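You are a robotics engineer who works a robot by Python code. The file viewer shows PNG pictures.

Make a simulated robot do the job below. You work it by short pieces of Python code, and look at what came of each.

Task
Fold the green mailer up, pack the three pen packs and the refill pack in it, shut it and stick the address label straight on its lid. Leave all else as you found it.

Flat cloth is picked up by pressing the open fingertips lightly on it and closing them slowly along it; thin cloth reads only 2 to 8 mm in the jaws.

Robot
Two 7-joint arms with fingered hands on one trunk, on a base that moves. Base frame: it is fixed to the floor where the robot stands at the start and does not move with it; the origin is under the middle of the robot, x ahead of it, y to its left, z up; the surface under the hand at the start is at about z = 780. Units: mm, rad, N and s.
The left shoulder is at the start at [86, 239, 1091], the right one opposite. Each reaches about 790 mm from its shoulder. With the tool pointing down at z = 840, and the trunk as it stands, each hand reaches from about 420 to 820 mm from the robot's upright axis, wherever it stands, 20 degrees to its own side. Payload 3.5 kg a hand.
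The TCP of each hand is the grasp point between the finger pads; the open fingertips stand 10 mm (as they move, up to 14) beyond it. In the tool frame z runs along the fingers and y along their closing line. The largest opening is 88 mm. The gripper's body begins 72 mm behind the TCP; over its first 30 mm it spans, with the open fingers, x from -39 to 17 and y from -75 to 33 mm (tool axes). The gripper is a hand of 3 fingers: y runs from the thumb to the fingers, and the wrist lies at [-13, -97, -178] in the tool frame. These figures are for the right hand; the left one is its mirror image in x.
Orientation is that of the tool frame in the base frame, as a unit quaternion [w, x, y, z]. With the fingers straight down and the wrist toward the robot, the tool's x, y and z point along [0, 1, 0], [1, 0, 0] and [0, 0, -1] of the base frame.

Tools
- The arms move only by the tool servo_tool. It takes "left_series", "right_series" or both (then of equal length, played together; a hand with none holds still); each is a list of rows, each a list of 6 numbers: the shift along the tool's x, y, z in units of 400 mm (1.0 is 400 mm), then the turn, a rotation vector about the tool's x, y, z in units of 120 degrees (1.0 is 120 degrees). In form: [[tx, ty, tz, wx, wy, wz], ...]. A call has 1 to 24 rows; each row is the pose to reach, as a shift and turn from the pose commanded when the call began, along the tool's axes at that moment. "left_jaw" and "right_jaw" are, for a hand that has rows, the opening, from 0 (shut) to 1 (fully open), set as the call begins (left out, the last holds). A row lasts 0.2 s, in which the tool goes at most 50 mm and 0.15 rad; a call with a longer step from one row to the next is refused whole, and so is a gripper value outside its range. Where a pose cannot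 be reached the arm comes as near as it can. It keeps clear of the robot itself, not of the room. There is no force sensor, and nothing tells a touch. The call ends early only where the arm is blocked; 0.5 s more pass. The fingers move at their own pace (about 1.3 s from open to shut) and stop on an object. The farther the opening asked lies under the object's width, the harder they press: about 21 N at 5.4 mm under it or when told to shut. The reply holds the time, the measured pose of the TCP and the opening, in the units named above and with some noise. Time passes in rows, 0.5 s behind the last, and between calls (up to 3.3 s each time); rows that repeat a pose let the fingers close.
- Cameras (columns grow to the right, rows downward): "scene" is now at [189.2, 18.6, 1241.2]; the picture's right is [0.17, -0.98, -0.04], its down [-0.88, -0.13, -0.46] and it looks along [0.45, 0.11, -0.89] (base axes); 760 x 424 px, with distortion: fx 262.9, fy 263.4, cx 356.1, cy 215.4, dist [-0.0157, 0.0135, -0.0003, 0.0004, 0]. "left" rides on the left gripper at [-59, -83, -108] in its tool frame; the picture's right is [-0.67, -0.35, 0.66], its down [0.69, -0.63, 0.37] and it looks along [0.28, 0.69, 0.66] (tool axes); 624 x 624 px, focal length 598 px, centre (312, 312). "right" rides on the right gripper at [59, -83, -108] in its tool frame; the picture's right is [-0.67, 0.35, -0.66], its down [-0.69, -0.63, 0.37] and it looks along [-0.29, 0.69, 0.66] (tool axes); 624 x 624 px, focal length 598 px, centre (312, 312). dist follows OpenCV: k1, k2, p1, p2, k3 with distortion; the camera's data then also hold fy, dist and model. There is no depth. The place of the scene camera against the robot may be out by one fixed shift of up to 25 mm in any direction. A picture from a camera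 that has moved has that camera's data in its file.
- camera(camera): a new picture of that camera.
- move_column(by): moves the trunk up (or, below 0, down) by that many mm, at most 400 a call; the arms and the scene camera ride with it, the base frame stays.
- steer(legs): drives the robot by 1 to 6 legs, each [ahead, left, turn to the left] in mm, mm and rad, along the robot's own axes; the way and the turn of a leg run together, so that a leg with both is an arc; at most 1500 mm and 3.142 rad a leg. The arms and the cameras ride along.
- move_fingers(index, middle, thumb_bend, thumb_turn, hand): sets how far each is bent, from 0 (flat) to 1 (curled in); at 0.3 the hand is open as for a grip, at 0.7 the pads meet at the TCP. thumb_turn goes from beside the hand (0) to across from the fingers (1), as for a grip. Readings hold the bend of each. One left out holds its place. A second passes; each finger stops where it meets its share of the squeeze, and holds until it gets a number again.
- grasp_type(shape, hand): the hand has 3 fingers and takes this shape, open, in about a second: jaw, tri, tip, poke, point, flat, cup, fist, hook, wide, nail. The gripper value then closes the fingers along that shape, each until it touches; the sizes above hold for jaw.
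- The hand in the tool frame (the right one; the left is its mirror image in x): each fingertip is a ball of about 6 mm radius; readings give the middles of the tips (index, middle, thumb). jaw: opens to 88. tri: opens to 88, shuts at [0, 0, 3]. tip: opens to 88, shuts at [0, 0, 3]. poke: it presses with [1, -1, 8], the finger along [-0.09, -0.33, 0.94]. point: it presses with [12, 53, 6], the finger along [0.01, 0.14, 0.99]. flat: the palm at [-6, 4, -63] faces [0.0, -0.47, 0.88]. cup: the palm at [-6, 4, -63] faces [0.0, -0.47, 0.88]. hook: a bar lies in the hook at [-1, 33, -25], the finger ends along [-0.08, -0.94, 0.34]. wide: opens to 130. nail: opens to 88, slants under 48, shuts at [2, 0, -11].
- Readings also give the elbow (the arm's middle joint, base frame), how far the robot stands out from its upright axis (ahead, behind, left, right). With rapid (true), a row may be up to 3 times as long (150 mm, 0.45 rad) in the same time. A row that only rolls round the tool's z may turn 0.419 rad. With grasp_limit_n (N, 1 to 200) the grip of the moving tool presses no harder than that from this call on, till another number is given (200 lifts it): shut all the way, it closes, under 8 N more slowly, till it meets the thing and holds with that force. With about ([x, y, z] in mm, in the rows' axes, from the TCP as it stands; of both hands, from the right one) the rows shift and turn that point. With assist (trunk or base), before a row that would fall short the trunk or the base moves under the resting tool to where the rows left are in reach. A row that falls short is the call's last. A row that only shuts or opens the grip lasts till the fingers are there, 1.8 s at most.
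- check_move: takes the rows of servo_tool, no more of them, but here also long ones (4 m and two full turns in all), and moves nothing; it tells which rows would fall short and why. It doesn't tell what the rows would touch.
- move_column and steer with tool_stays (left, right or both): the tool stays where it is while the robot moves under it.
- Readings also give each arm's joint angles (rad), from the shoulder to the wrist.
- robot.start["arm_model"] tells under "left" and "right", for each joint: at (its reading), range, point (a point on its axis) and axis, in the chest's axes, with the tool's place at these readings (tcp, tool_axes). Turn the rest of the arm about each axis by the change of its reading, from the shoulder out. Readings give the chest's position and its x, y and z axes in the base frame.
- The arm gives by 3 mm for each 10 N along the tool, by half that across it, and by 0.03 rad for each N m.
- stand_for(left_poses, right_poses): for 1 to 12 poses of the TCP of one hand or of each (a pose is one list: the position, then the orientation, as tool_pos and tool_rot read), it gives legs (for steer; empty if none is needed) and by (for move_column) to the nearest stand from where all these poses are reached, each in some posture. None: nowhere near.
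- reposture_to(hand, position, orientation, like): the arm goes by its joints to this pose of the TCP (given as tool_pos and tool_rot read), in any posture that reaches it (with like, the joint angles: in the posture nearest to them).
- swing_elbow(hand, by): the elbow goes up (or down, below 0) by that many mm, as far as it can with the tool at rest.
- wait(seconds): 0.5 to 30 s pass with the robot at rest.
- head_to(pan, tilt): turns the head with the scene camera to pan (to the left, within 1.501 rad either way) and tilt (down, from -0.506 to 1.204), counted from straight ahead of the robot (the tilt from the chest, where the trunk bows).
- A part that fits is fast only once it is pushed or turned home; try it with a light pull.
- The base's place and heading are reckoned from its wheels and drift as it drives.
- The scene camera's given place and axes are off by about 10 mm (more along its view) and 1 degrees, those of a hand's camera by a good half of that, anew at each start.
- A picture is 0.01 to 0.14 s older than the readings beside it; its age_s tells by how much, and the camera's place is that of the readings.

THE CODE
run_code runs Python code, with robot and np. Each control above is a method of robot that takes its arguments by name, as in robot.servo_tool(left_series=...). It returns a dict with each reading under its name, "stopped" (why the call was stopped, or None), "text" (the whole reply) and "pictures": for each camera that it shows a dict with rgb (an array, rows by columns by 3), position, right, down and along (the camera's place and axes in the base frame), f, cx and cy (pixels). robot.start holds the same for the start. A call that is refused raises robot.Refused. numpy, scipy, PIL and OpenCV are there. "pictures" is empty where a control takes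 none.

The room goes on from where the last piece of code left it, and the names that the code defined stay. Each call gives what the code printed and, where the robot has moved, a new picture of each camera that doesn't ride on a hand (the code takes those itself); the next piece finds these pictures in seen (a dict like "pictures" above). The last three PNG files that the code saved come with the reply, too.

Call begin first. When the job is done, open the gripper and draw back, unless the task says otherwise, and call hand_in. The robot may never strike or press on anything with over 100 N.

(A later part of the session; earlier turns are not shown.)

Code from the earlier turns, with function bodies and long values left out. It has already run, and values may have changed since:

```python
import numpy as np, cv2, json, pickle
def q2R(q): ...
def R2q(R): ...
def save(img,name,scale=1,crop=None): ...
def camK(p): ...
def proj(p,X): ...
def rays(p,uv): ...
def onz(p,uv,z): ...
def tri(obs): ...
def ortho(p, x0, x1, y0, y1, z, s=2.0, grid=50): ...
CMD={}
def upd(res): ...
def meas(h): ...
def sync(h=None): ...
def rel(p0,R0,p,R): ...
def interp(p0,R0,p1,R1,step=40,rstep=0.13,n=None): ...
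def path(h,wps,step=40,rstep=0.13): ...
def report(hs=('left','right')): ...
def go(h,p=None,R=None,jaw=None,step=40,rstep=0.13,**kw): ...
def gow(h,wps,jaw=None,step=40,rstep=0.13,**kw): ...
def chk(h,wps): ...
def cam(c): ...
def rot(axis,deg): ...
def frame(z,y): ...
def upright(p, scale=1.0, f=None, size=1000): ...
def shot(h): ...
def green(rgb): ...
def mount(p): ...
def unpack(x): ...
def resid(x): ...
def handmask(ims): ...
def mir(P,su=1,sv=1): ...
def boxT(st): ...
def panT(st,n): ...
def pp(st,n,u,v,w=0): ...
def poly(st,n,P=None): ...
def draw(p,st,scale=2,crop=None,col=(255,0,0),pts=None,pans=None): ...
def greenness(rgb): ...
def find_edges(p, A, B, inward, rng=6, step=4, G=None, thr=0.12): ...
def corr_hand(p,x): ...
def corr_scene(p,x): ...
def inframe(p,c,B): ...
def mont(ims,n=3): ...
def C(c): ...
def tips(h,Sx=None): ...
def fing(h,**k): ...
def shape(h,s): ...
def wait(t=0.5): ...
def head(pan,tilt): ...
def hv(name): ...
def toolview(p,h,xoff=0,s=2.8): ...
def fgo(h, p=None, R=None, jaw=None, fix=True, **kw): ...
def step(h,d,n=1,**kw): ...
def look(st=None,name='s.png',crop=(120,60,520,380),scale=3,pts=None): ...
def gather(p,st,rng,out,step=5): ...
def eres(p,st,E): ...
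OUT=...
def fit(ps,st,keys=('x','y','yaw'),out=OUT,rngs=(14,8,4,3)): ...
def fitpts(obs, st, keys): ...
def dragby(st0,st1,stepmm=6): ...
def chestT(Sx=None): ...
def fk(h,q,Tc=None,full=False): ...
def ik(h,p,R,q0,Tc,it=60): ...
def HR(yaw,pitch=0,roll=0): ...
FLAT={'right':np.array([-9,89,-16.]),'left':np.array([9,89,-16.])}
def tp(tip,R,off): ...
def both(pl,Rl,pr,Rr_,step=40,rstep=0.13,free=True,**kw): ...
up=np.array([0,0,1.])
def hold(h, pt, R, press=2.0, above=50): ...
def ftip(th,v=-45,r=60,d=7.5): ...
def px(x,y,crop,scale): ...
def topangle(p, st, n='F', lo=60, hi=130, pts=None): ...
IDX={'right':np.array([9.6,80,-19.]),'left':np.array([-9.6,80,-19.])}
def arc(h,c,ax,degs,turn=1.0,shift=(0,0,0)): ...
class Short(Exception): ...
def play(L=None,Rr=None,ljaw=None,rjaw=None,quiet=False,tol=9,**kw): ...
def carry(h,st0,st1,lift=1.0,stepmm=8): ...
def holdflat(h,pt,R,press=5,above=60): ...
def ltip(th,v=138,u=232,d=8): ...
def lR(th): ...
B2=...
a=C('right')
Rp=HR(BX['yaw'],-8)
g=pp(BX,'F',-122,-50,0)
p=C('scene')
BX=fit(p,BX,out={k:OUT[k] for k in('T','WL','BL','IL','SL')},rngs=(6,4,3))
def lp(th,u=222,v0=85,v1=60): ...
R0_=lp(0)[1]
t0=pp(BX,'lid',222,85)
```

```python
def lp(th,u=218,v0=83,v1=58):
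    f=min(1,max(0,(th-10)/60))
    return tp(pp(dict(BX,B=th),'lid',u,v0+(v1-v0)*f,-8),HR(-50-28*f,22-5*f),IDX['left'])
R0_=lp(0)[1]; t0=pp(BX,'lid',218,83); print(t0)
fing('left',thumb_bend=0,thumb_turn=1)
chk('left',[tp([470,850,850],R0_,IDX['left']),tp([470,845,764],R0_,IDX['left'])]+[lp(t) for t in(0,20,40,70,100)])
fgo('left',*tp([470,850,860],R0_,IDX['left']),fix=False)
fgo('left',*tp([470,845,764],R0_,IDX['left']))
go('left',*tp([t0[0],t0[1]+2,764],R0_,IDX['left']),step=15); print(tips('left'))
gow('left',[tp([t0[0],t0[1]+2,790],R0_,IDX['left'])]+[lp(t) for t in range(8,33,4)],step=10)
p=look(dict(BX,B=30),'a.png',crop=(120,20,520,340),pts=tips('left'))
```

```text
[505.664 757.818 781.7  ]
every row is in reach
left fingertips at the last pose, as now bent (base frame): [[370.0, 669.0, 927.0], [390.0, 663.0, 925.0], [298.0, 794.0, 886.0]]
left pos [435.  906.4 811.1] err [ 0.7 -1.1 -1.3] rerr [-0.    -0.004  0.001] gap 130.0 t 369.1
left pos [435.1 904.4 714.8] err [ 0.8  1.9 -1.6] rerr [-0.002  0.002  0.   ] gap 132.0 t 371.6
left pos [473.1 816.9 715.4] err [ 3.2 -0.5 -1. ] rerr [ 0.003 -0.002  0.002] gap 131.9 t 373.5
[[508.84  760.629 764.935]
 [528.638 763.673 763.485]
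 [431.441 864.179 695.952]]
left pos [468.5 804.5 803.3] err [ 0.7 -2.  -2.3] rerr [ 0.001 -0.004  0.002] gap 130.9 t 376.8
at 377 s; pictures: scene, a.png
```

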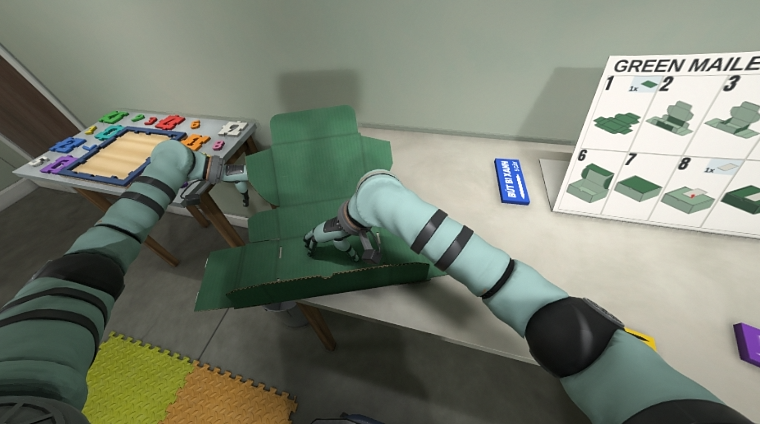

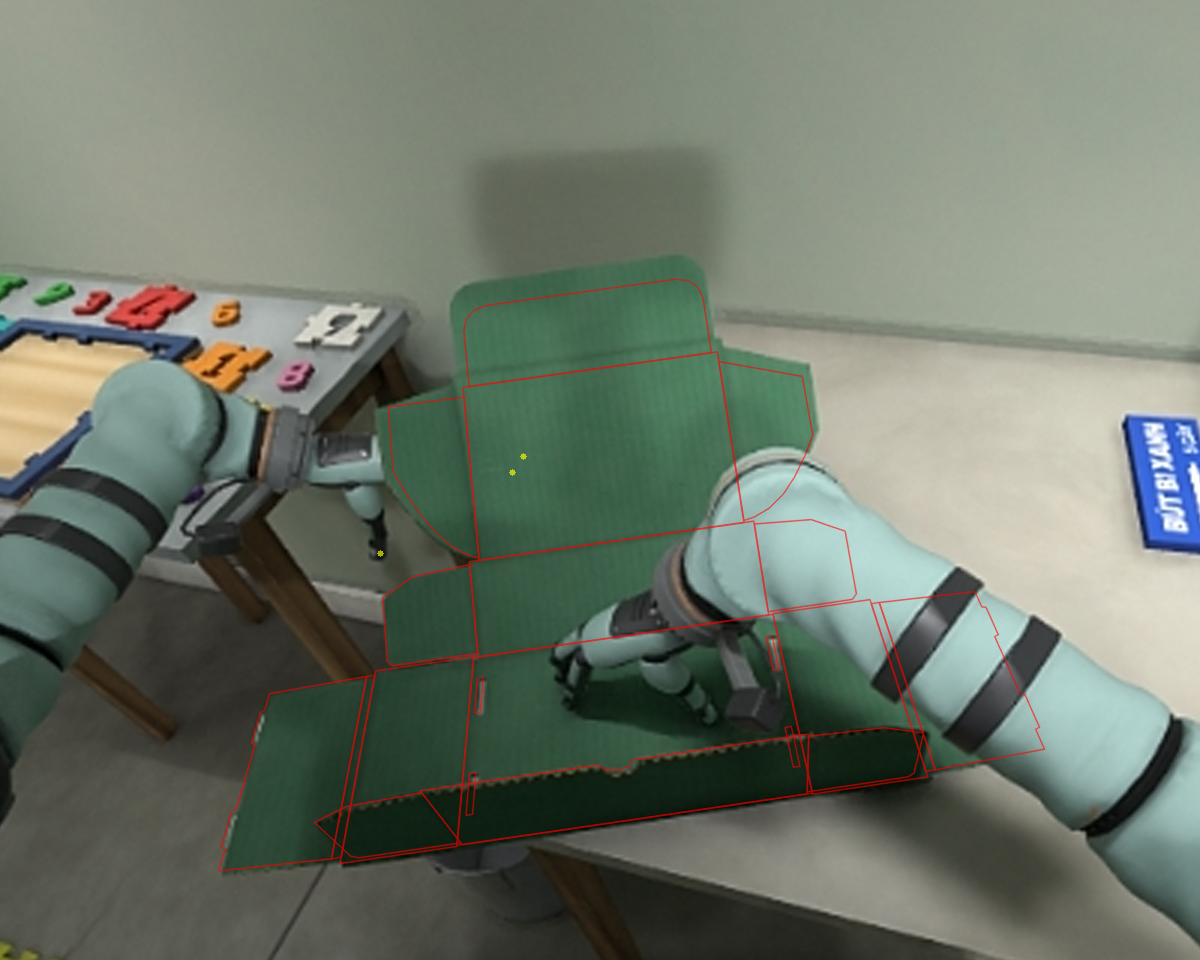

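```python
def lp(th):
    f=min(1,max(0,(th-10)/60)); g=min(1,max(0,(th-35)/45))
    return tp(pp(dict(BX,B=th),'lid',218-28*g,83-25*f,-8),HR(-50-28*f,22-5*f),IDX['left'])
gow('left',[lp(t) for t in range(36,69,4)])
p=look(dict(BX,B=68),'a.png',crop=(120,0,520,340),pts=tips('left'))
gow('left',[lp(t) for t in range(72,89,4)])
p=C('scene'); B2=fit(p,dict(BX,B=84,lid=9),keys=('B','lid','WL'),out={k:OUT[k] for k in('T','WL','WR','BL')},rngs=(12,8,4,3))
save(draw(p,B2,3,crop=(120,0,520,340),pts=tips('left')),'s.png'); report()
```

```text
left pos [427.2 768.6 848.9] err [ 0.2 -1.2 -2.2] rerr [0.005 0.001 0.003] gap 131.9 t 379.1
left pos [393.1 750.4 853.6] err [ 2.4 -1.7 -1.9] rerr [-0.     0.002  0.007] gap 132.4 t 381.2
fit {'B': 78.1, 'lid': 13.9, 'WL': 47.2} n 126 med 0.27
left pos [393.1 750.4 853.6] err [ 2.4 -1.7 -1.9] rerr [-0.     0.002  0.007] gap 132.4 t 381.2
right pos [350.6 587.  791.3] err [0.5 1.8 7.1] rerr [ 0.018 -0.001 -0.001] gap 86.4 t 381.2
at 381 s; pictures: scene, a.png, s.png
```

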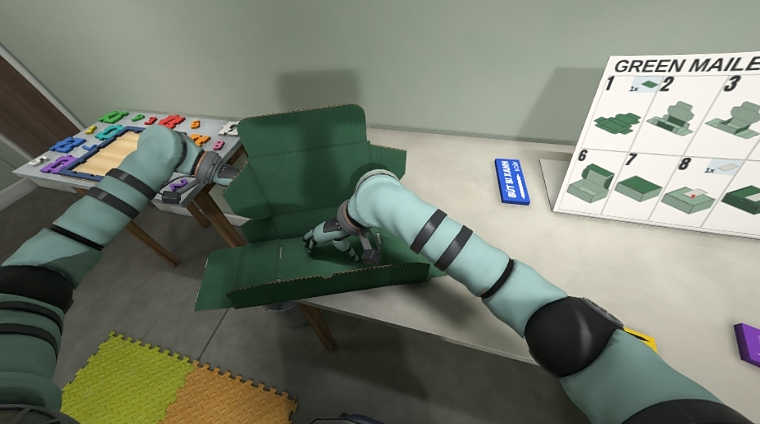

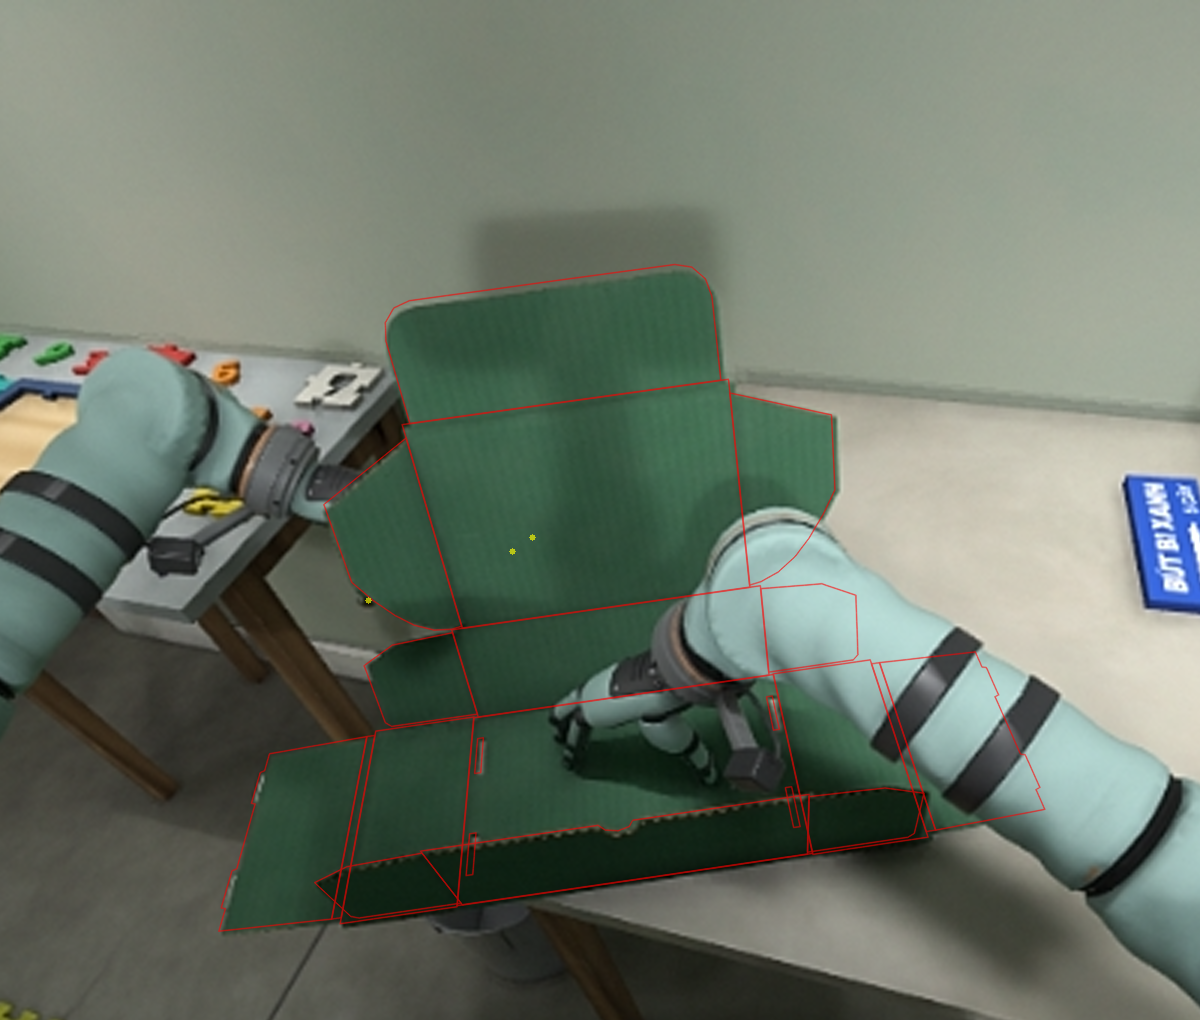

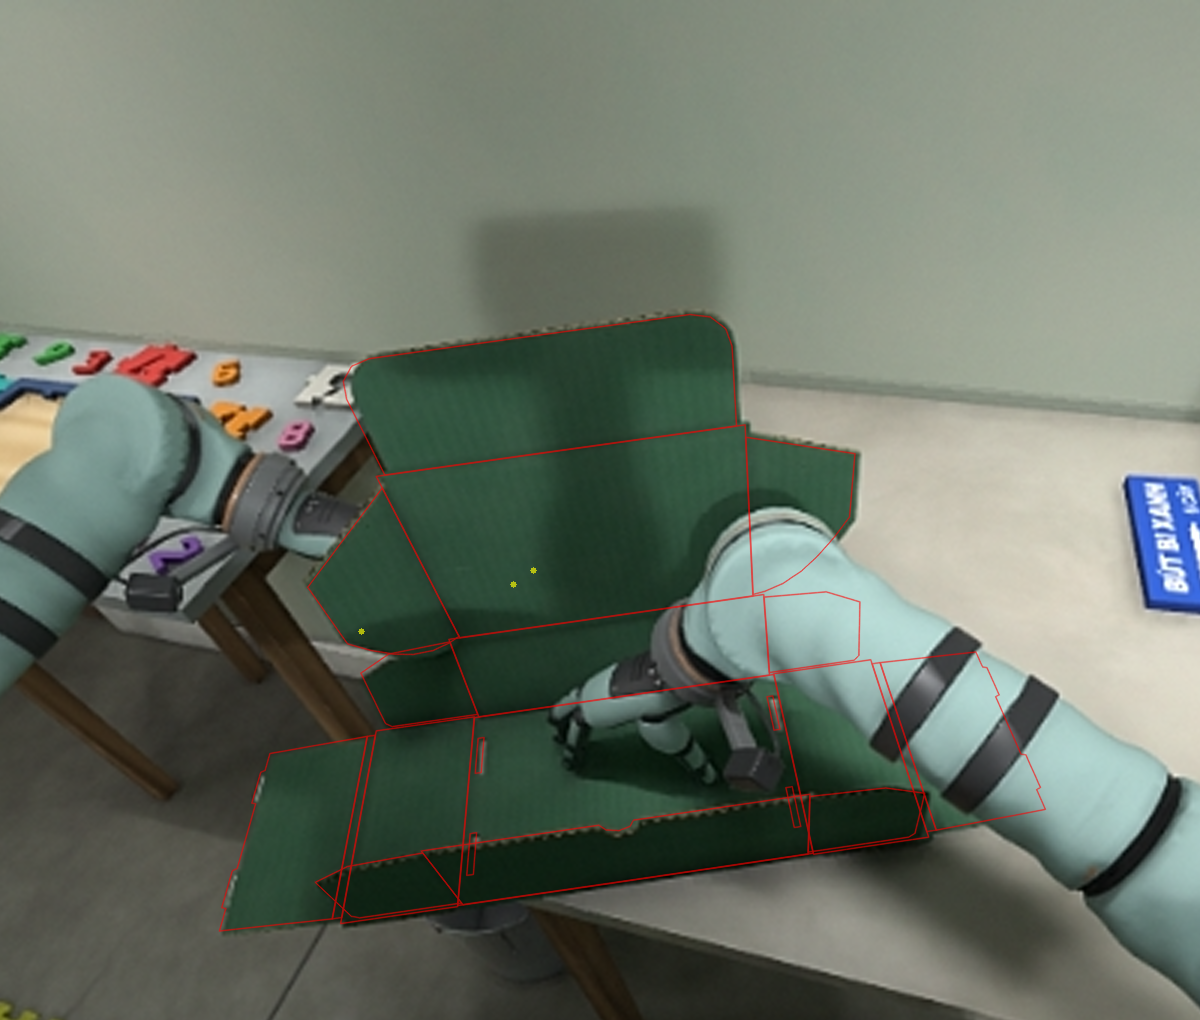

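```python
gow('left',[lp(t) for t in (92,96)]); wait(6)
gow('left',[lp(t) for t in range(92,55,-6)])
p=C('scene'); B2=fit(p,dict(BX,B=62,lid=2),keys=('x','y','yaw','B','lid'),out={k:OUT[k] for k in('T','WL','WR','BL','IL','SL')},rngs=(12,8,4,3))
save(draw(p,B2,3,crop=(120,0,520,340),pts=tips('left')),'a.png')
sync('right'); step('right',[0,0,25],n=2)
hold('right',pp(BX,'base',-12,-83),HR(62),press=7,above=25)
p=look(B2,crop=(120,0,520,340))
```

```text
left pos [378.2 743.3 853.3] err [ 2.2 -2.1 -2.7] rerr [-0.     0.002  0.007] gap 132.5 t 382.1
left pos [443.5 782.3 840.5] err [ 1.4 -1.1 -2. ] rerr [ 0.002  0.001 -0.002] gap 132.3 t 390.0
fit {'x': 341.0, 'y': 589.7, 'yaw': 24.5, 'B': 69.2, 'lid': -11.8} n 191 med 0.22
right pos [364.7 509.9 807.8] err [-0.  -1.8  1.1] rerr [0.006 0.007 0.004] gap 86.9 t 392.3
right pos [363.6 514.4 798.4] err [-1.1  2.7  0.7] rerr [-0.004 -0.001 -0.006] gap 86.9 t 393.5
right pos [363.7 512.9 790.6] err [-1.   1.2  6.4] rerr [ 0.015 -0.016 -0.006] gap 85.7 t 394.6
at 395 s; pictures: scene, a.png, s.png
```

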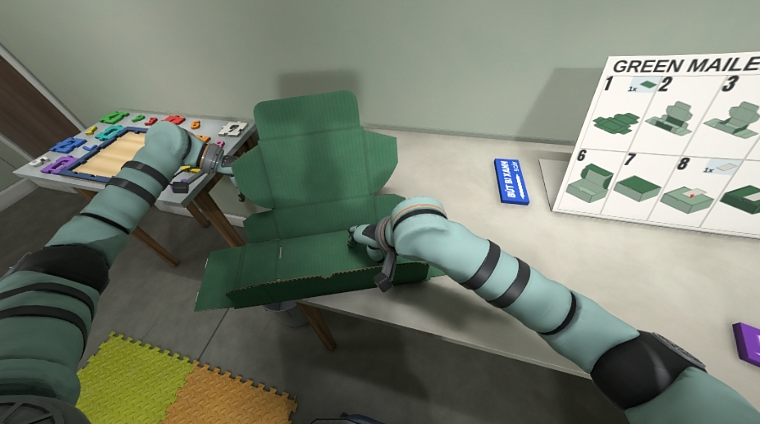

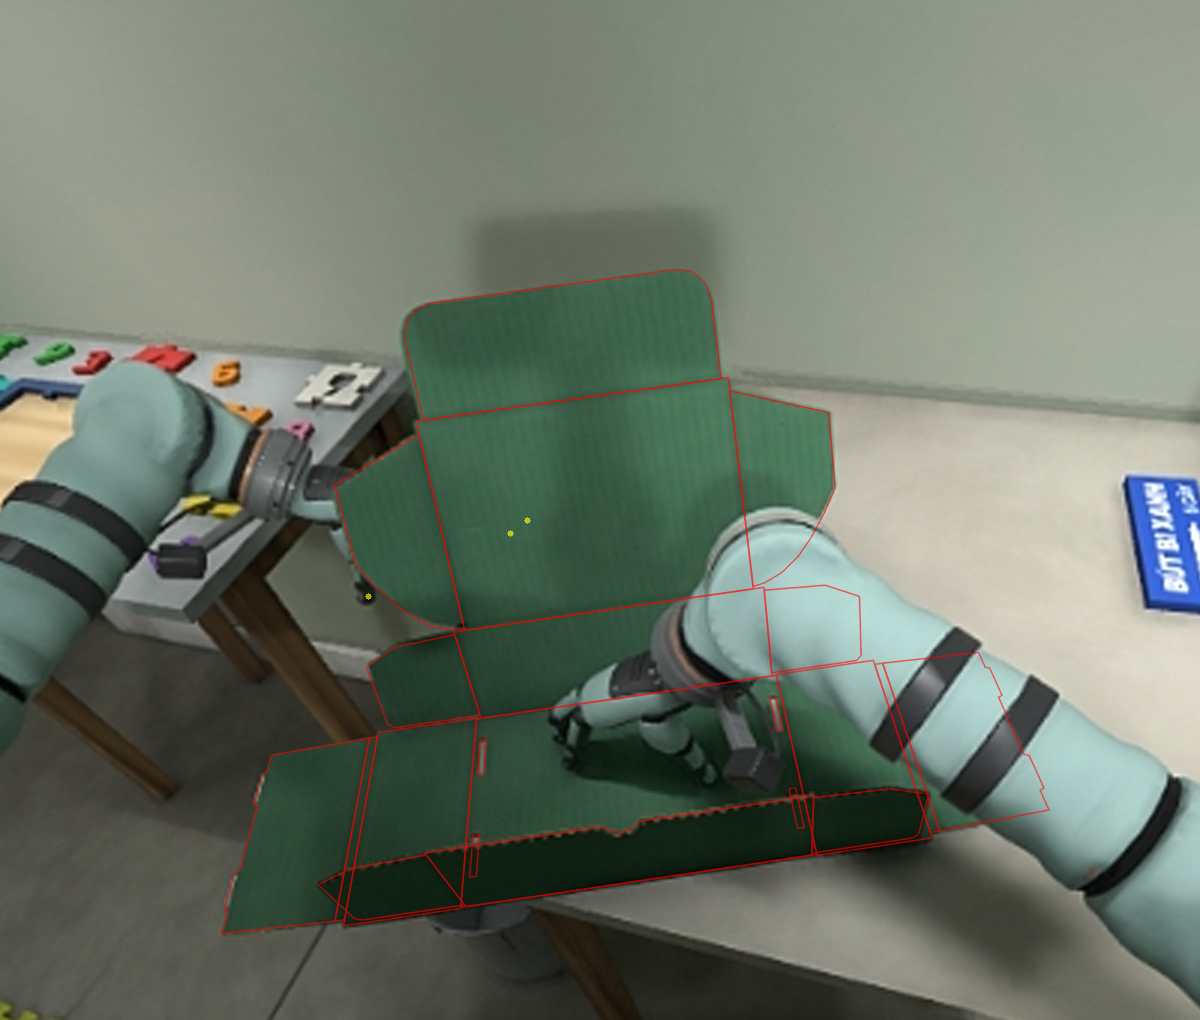

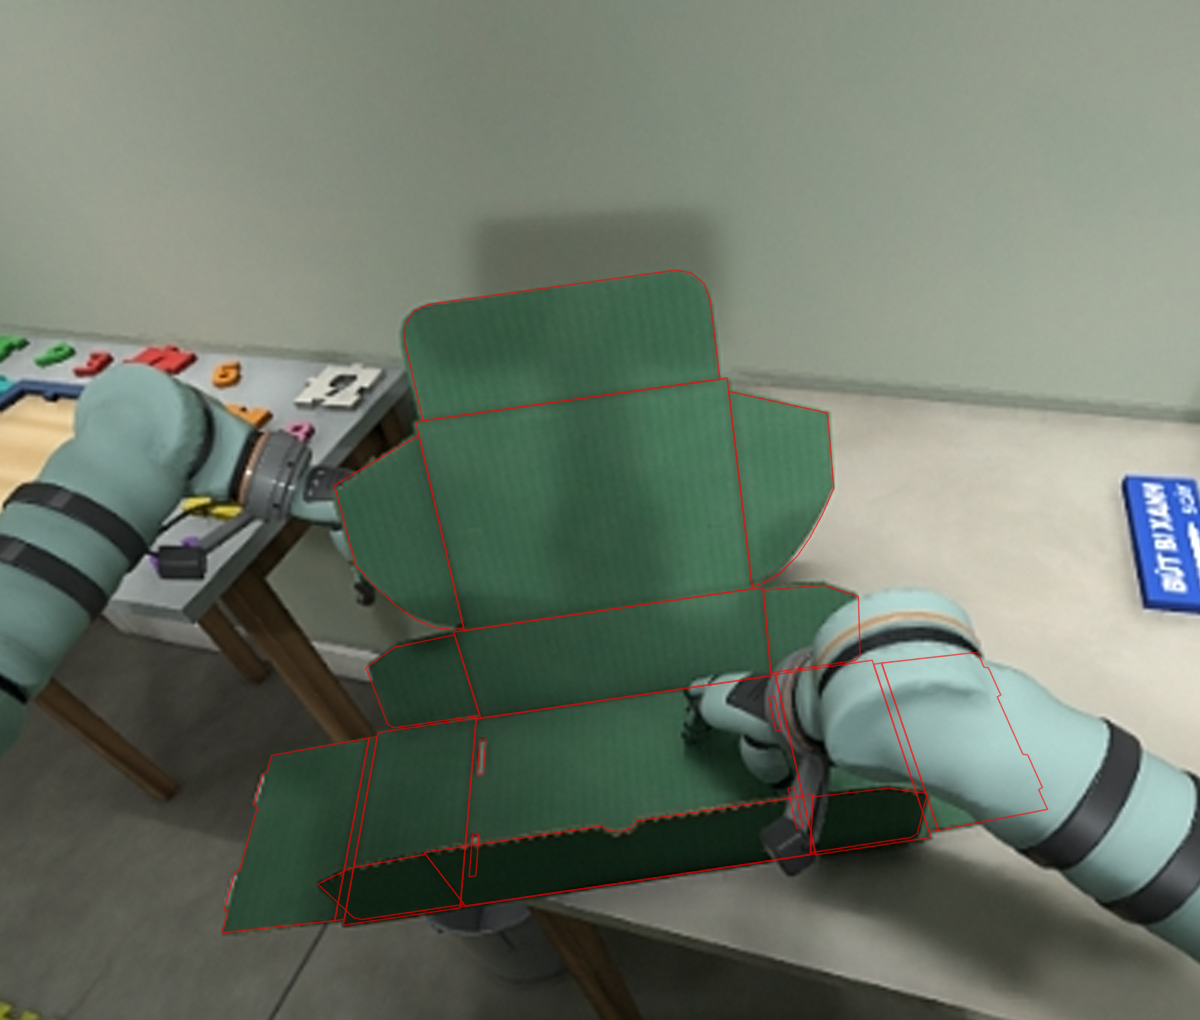

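```python
BX.update(x=341.2,y=591)
def lp2(th,u=178,v=45): return tp(pp(dict(BX,B=th),'lid',u,v,-8),HR(-80,17),IDX['left'])
gow('left',[lp(t) for t in (64,70,76)]+[lp2(t) for t in range(80,113,4)])
p=C('scene'); B2=fit(p,dict(BX,B=106,lid=14),keys=('B','lid'),out={k:OUT[k] for k in('T','WL','BL')},rngs=(16,10,6,4,3))
save(draw(p,B2,3,crop=(120,0,520,340),pts=tips('left')),'s.png'); report()
```

```text
left pos [360.1 719.6 836.1] err [ 1.3 -1.6 -3.2] rerr [ 0.003 -0.001  0.006] gap 132.3 t 397.5
fit {'B': 106.8, 'lid': 5.5} n 87 med 0.24
left pos [360.1 719.6 836.1] err [ 1.3 -1.6 -3.2] rerr [ 0.003 -0.001  0.006] gap 132.3 t 397.5
right pos [364.2 512.7 790.6] err [-0.5  1.   6.4] rerr [ 0.018 -0.019 -0.012] gap 80.5 t 397.5
at 398 s; pictures: scene, s.png
```

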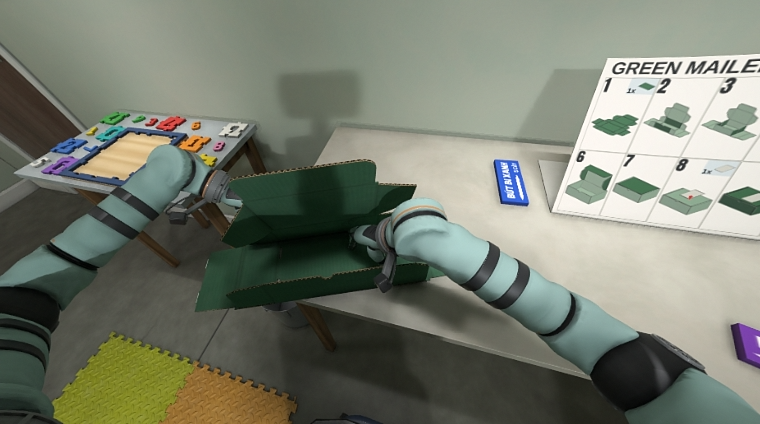

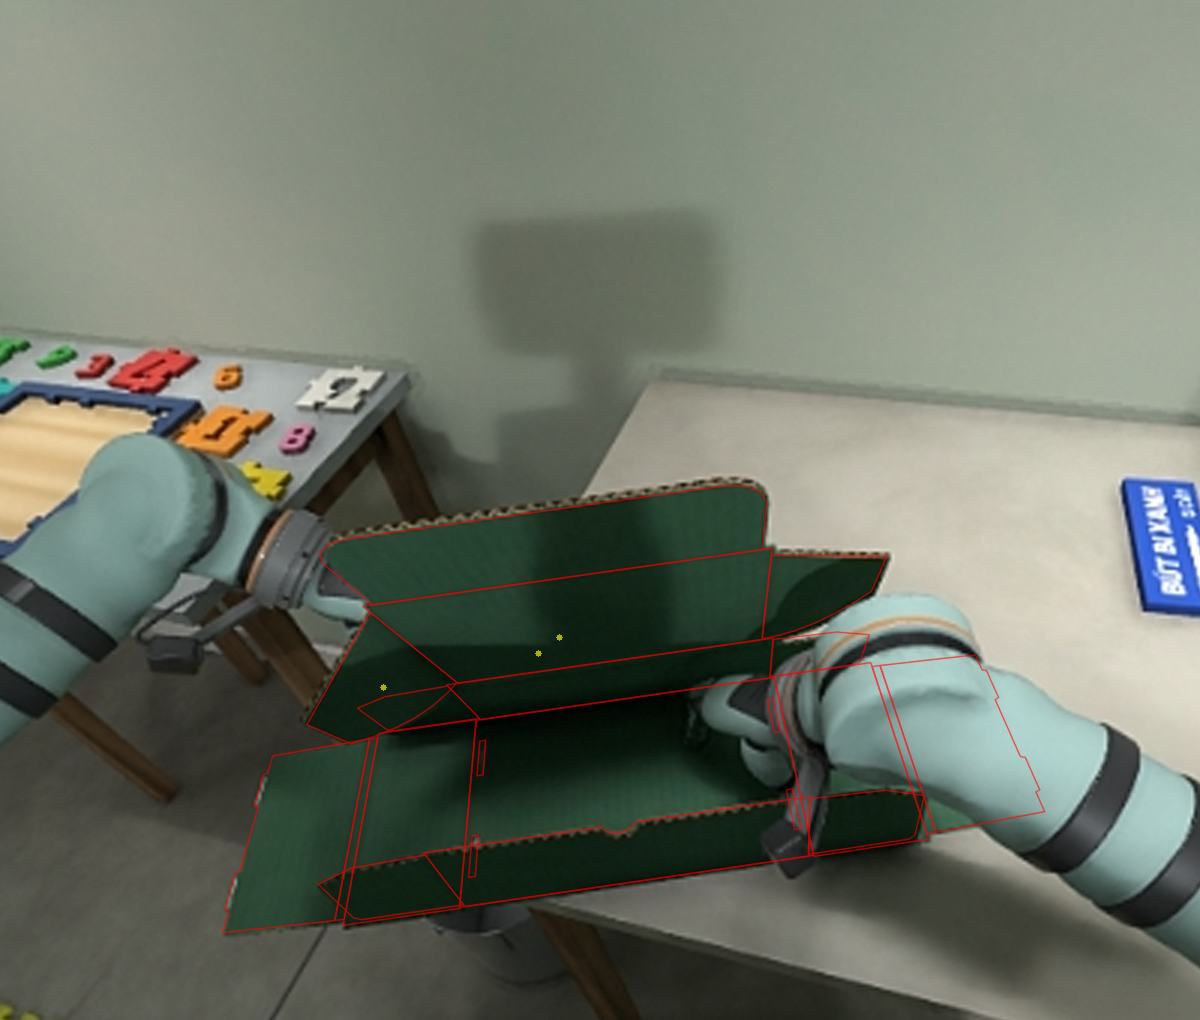

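```python
wait(10)
gow('left',[lp2(t) for t in range(108,63,-6)])
wait(1)
p=C('scene'); B2=fit(p,dict(BX,B=85,lid=-3),keys=('B','lid','WL'),out={k:OUT[k] for k in('T','WL','WR','BL')},rngs=(16,10,6,4,3))
save(draw(p,B2,3,crop=(120,0,520,340),pts=tips('left')),'s.png')
a=C('left'); save(draw(a,B2,1.3),'b.png')
```

```text
left pos [434.8 753.  828.6] err [ 2.3 -1.6 -3. ] rerr [ 0.005 -0.002 -0.   ] gap 132.3 t 411.9
fit {'B': 81.0, 'lid': 6.3, 'WL': 45.4} n 140 med 0.31
at 414 s; pictures: scene, s.png, b.png
```

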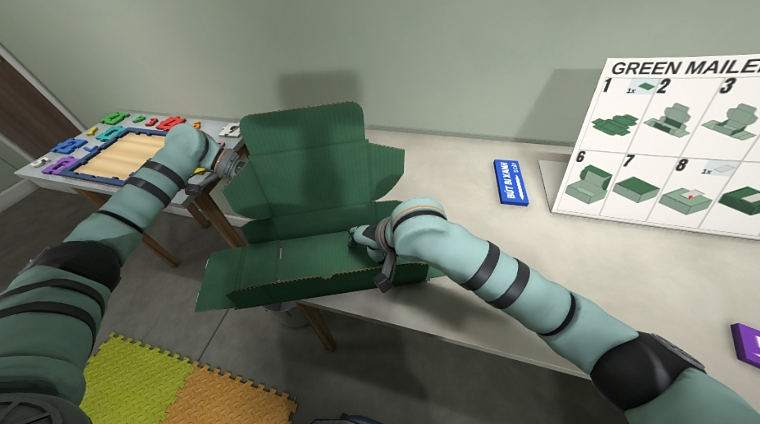

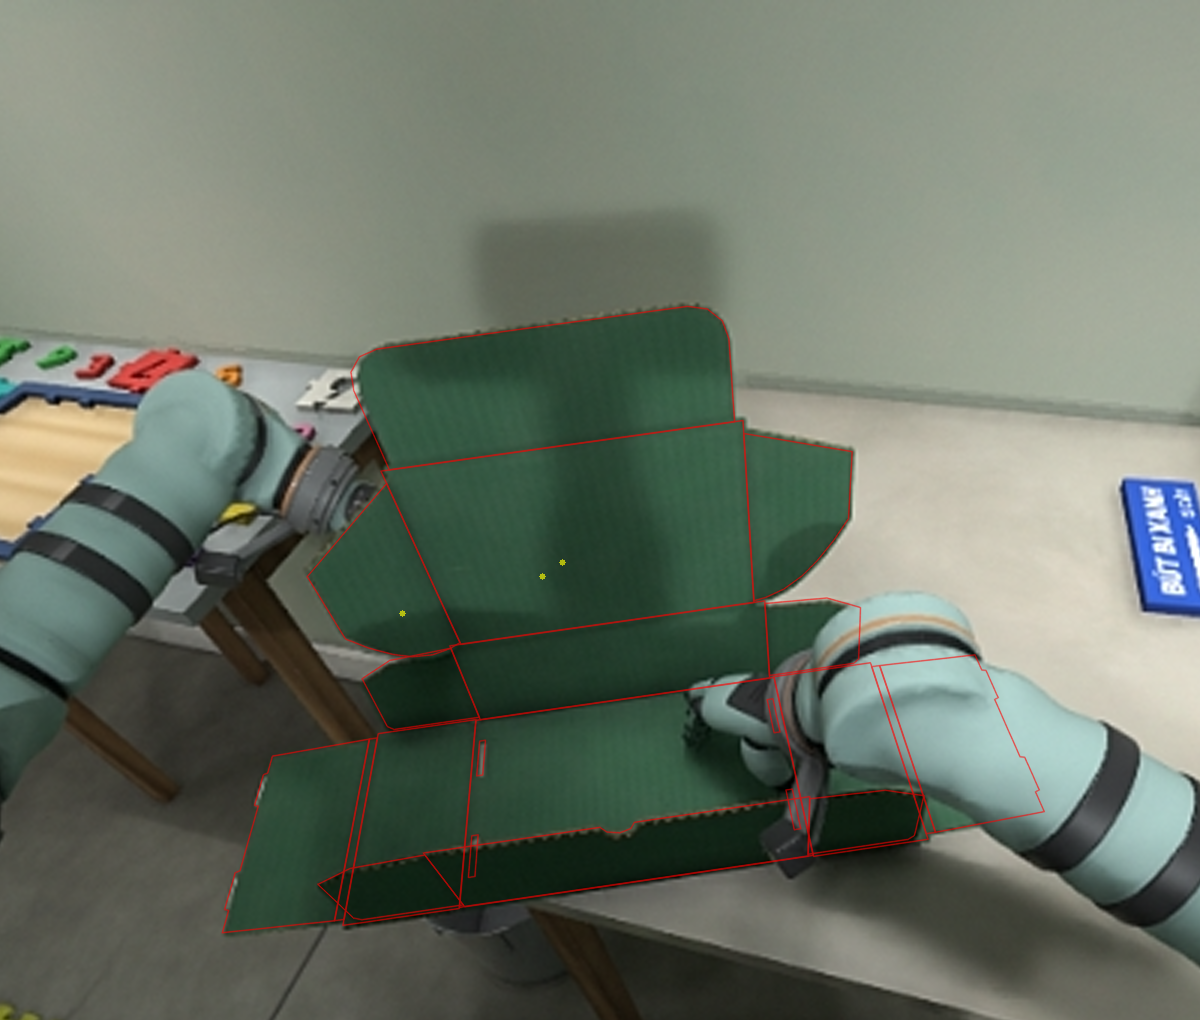

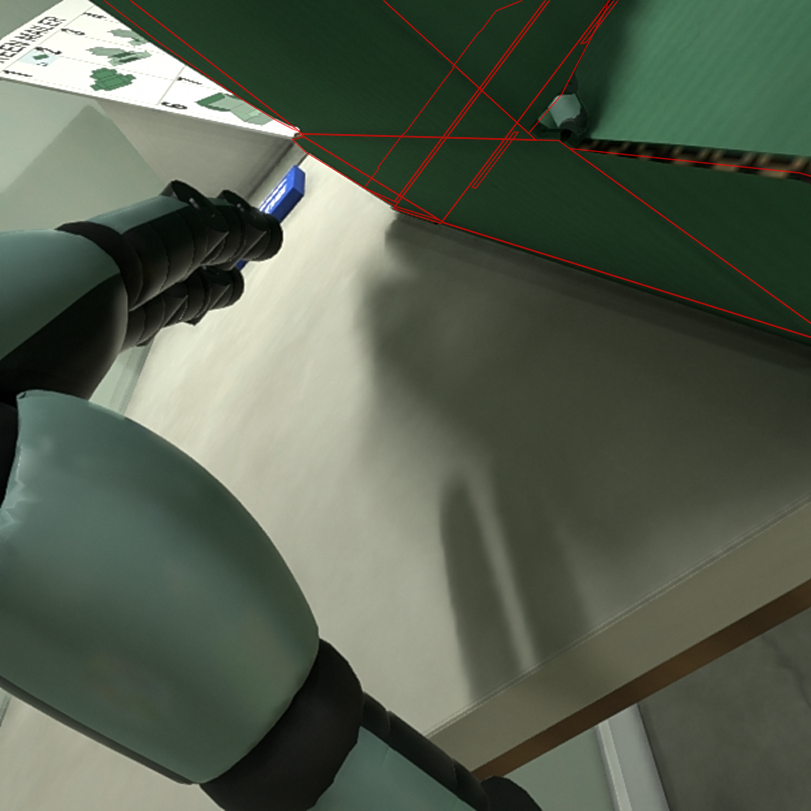

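```python
Rb=HR(-88,6)
def bp(th,u=134,v=35,d=7.5): return tp(pp(dict(BX,B=th),'B',u,v,-d),Rb,FLAT['left'])
sync('left')
gow('left',[bp(62)],step=15,rstep=0.06); print(tips('left'))
gow('left',[bp(t) for t in range(70,119,4)])
p=C('scene'); B2=fit(p,dict(BX,B=114,lid=8,WL=46),keys=('B','lid'),out={k:OUT[k] for k in('T','WL','BL')},rngs=(16,10,6,4,3))
save(draw(p,B2,3,crop=(120,0,520,340),pts=tips('left')),'a.png'); report()
wait(8)
gow('left',[bp(t) for t in range(112,63,-6)])
wait(1)
p=C('scene'); B2=fit(p,dict(BX,B=88,lid=6,WL=46),keys=('x','y','yaw','B','lid','WL'),out={k:OUT[k] for k in('T','WL','WR','BL','IL','SL')},rngs=(12,8,6,4,3))
save(draw(p,B2,3,crop=(120,0,520,340),pts=tips('left')),'s.png')
a=C('left'); save(draw(a,B2,1.3),'b.png')
```

```text
left pos [413.2 754.4 805.5] err [-0.8  0.1 -0.2] rerr [-0.005 -0.002  0.005] gap 132.3 t 417.0
[[407.557 676.86  834.753]
 [425.025 668.203 831.19 ]
 [409.057 820.193 803.742]]
left pos [363.1 731.3 814.7] err [0.2 0.1 2. ] rerr [-0.007  0.002  0.009] gap 131.1 t 420.2
fit {'B': 122.8, 'lid': 0.9} n 89 med 0.14
left pos [363.1 731.3 814.7] err [0.2 0.1 2. ] rerr [-0.007  0.002  0.009] gap 131.1 t 420.2
right pos [363.5 512.1 791.4] err [-1.2  0.4  7.2] rerr [ 0.02  -0.019 -0.007] gap 77.1 t 420.2
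left pos [412.2 754.8 808.1] err [-0.2  1.2  1.2] rerr [-0.005  0.002  0.001] gap 132.2 t 431.3
fit {'x': 340.3, 'y': 590.0, 'yaw': 24.4, 'B': 95.6, 'lid': 4.5, 'WL': 45.5} n 194 med 0.18
at 433 s; pictures: scene, a.png, s.png, b.png
```

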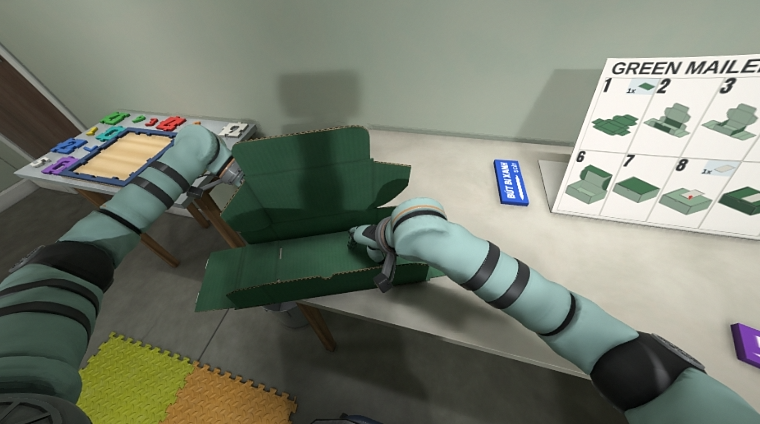

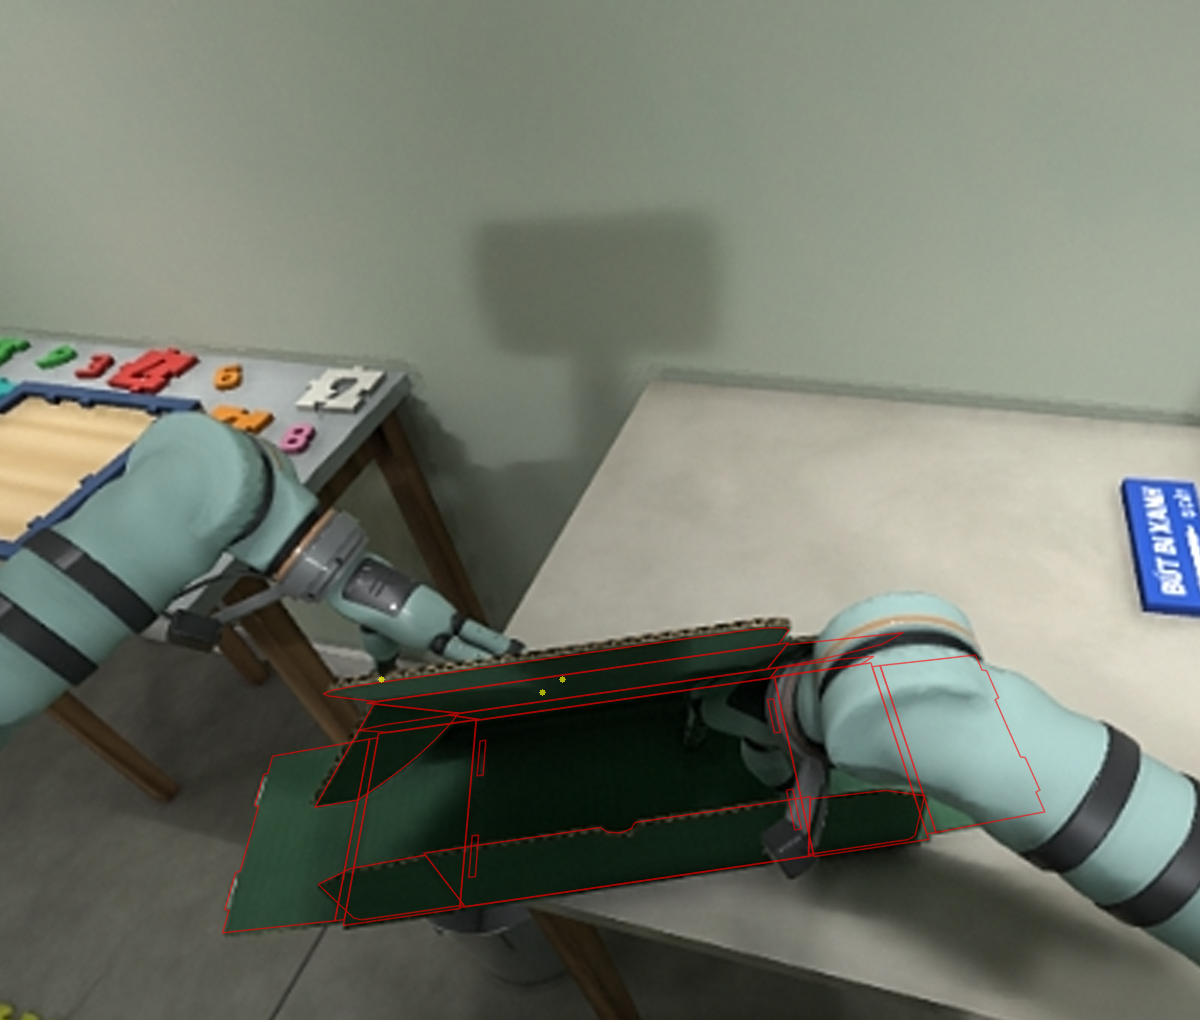

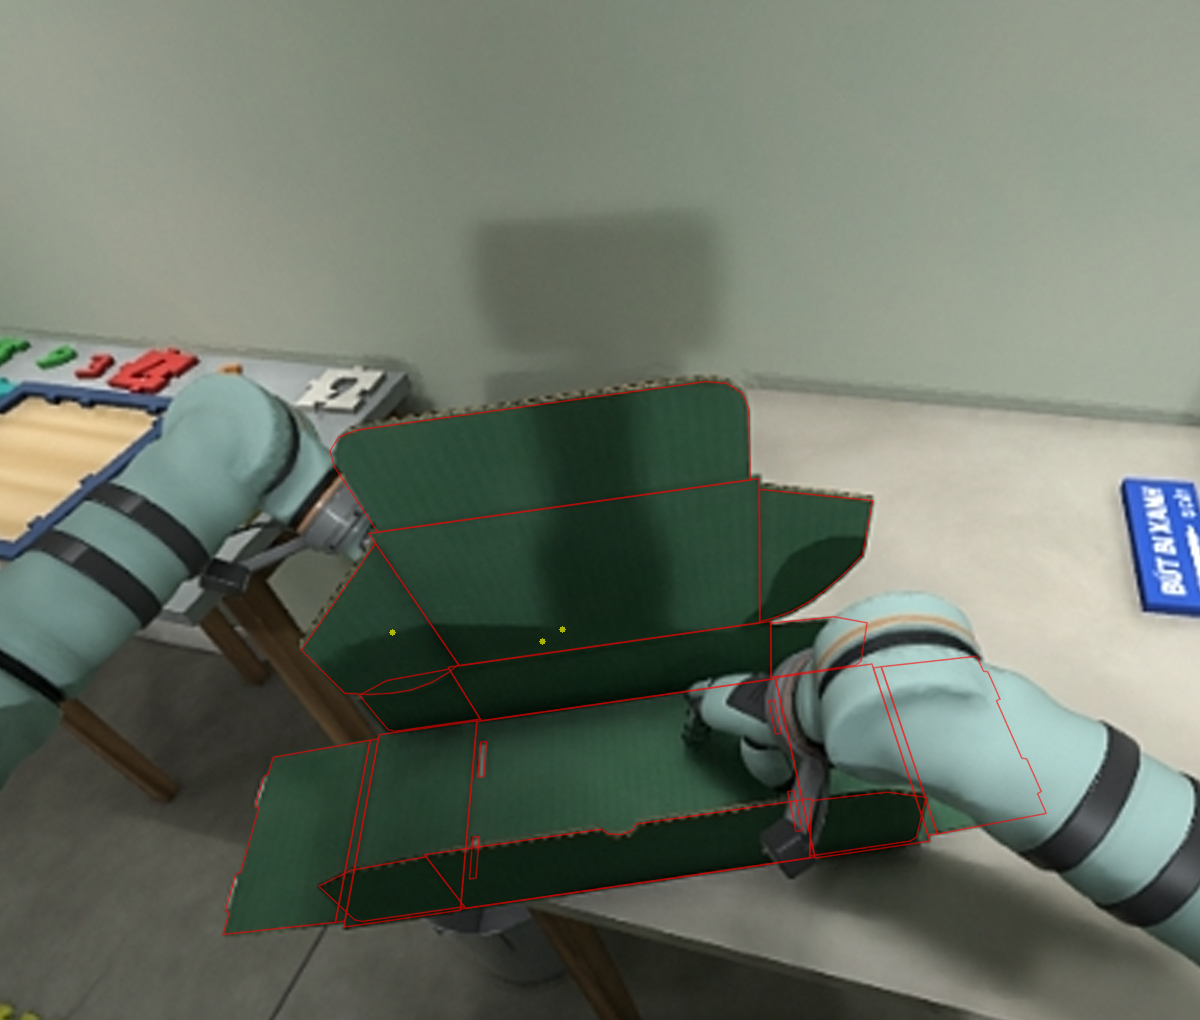

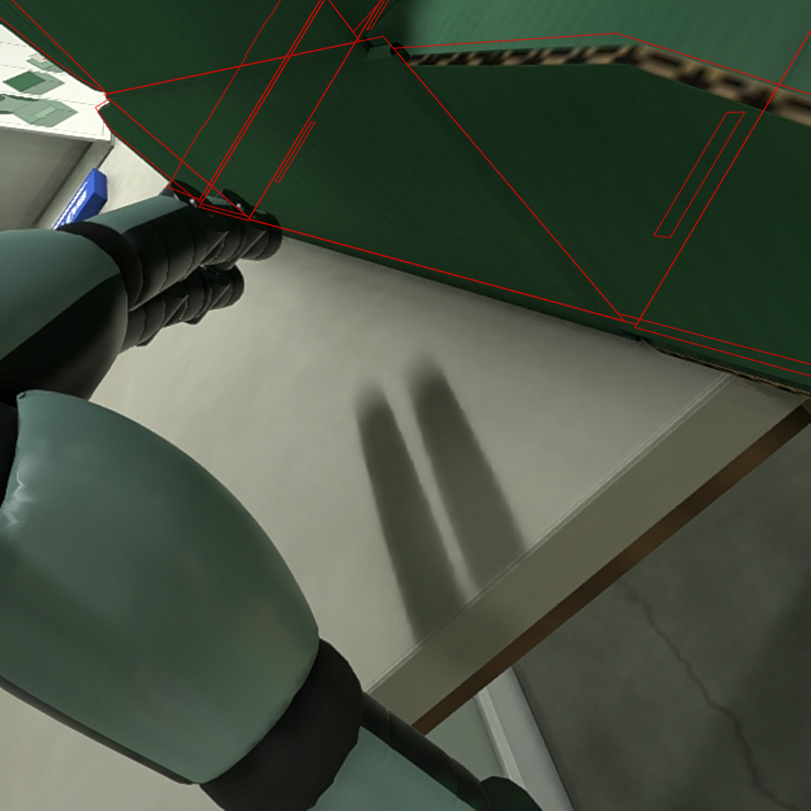

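```python
BX=dict(B2)
print(pp(BX,'WL',244,152),pp(BX,'WL',263,169.7))
Rs=HR(-62,-25)
fing('left',thumb_bend=0,thumb_turn=1)
sync('left')
gow('left',[(CMD['left'][0]+[-15,150,20],None)],step=25)
w0=pp(BX,'WL',244,150,16)
chk('left',[tp(w0+[-30,110,70],Rs,FLAT['left']),tp(w0+[0,0,60],Rs,FLAT['left']),tp(w0,Rs,FLAT['left']),tp(w0+[90,70,0],Rs,FLAT['left'])])
fgo('left',*tp(w0+[-30,120,70],Rs,FLAT['left']),fix=False)
fgo('left',*tp(w0+[0,0,60],Rs,FLAT['left']))
go('left',*tp(w0,Rs,FLAT['left']),step=15); print(tips('left'))
p=look(BX,crop=(120,0,520,340),pts=tips('left'))
```

```text
[299.018 722.591 943.656] [279.543 727.385 960.149]
left pos [396.8 905.3 828.2] err [0.3 0.7 0. ] rerr [-0.004 -0.002  0.   ] gap 130.4 t 438.3
every row is in reach
left fingertips at the last pose, as now bent (base frame): [[368.0, 772.0, 949.0], [386.0, 775.0, 941.0], [309.0, 897.0, 996.0]]
left pos [ 216.3  895.9 1034.5] err [-0.2 -4.  -0.6] rerr [ 0.008 -0.004  0.003] gap 130.6 t 440.4
left pos [ 246.2  779.8 1026.3] err [-0.3 -0.1  1.2] rerr [-0.006 -0.004 -0.009] gap 130.9 t 442.4
left pos [246.  779.6 966.5] err [-0.5 -0.3  1.4] rerr [-0.004 -0.002 -0.009] gap 131.0 t 443.7
[[276.129 703.022 951.049]
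 [293.793 705.897 943.841]
 [218.25  828.64  997.94 ]]
at 444 s; pictures: scene, s.png
```

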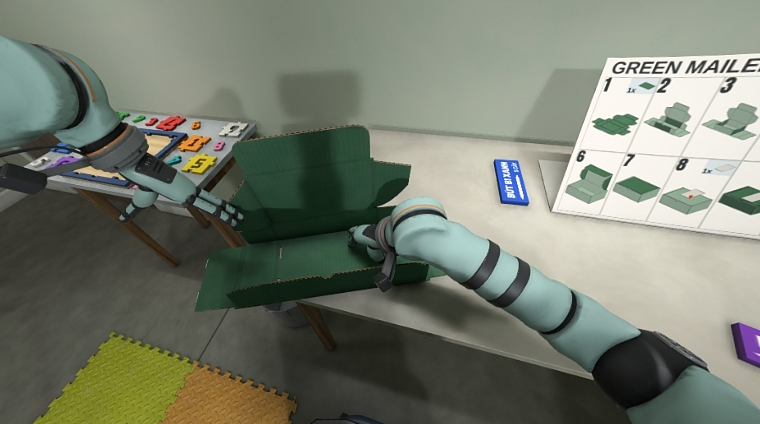

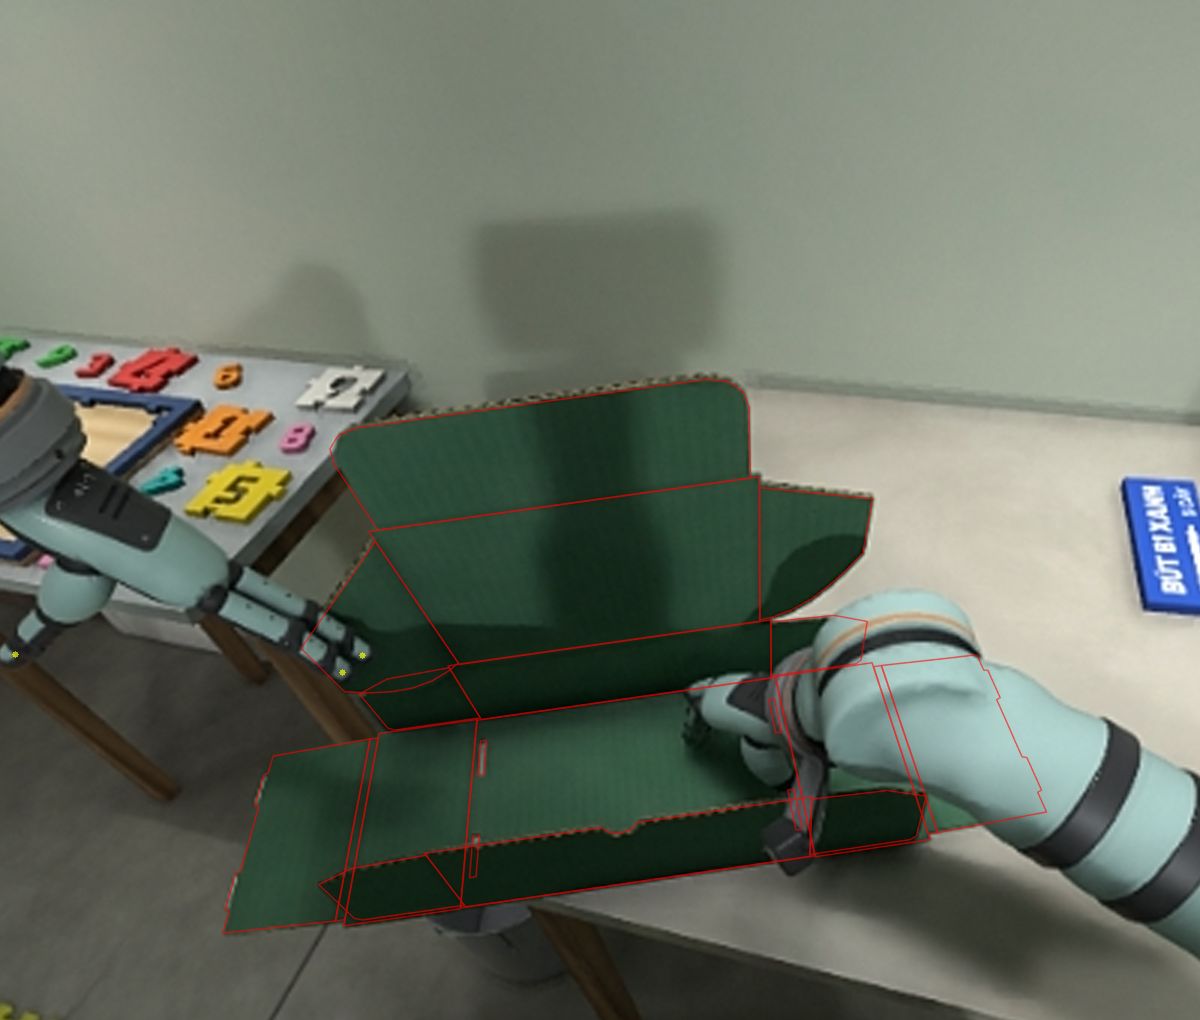

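```python
def mix(a,b,f): return {k:(a.get(k,0)*(1-f)+b.get(k,0)*f) for k in set(a)|set(b)}
BT=dict(BX,B=80,lid=-4,WL=-5)
gow('left',[tp(pp(mix(BX,BT,f),'WL',240,150,7),Rs,FLAT['left']) for f in np.linspace(0,1,14)])
p=C('scene'); B2=fit(p,BT,keys=('B','lid','WL'),out={'T':OUT['T'],'WL':[3,4,5,6],'WR':OUT['WR'],'BL':[2,3]},rngs=(16,10,6,4,3))
save(draw(p,B2,3,crop=(120,0,520,340),pts=tips('left')),'s.png'); report()
```

```text
left pos [326.2 844.  967.5] err [0.1 0.1 0.1] rerr [-0.006 -0.004 -0.009] gap 131.3 t 449.2
fit {'B': 74.8, 'lid': -15.1, 'WL': 25.6} n 114 med 0.27
left pos [326.2 844.  967.5] err [0.1 0.1 0.1] rerr [-0.006 -0.004 -0.009] gap 131.3 t 449.2
right pos [362.5 512.8 791.8] err [-2.2  1.1  7.6] rerr [ 0.014 -0.018 -0.009] gap 76.8 t 449.2
at 449 s; pictures: scene, s.png
```

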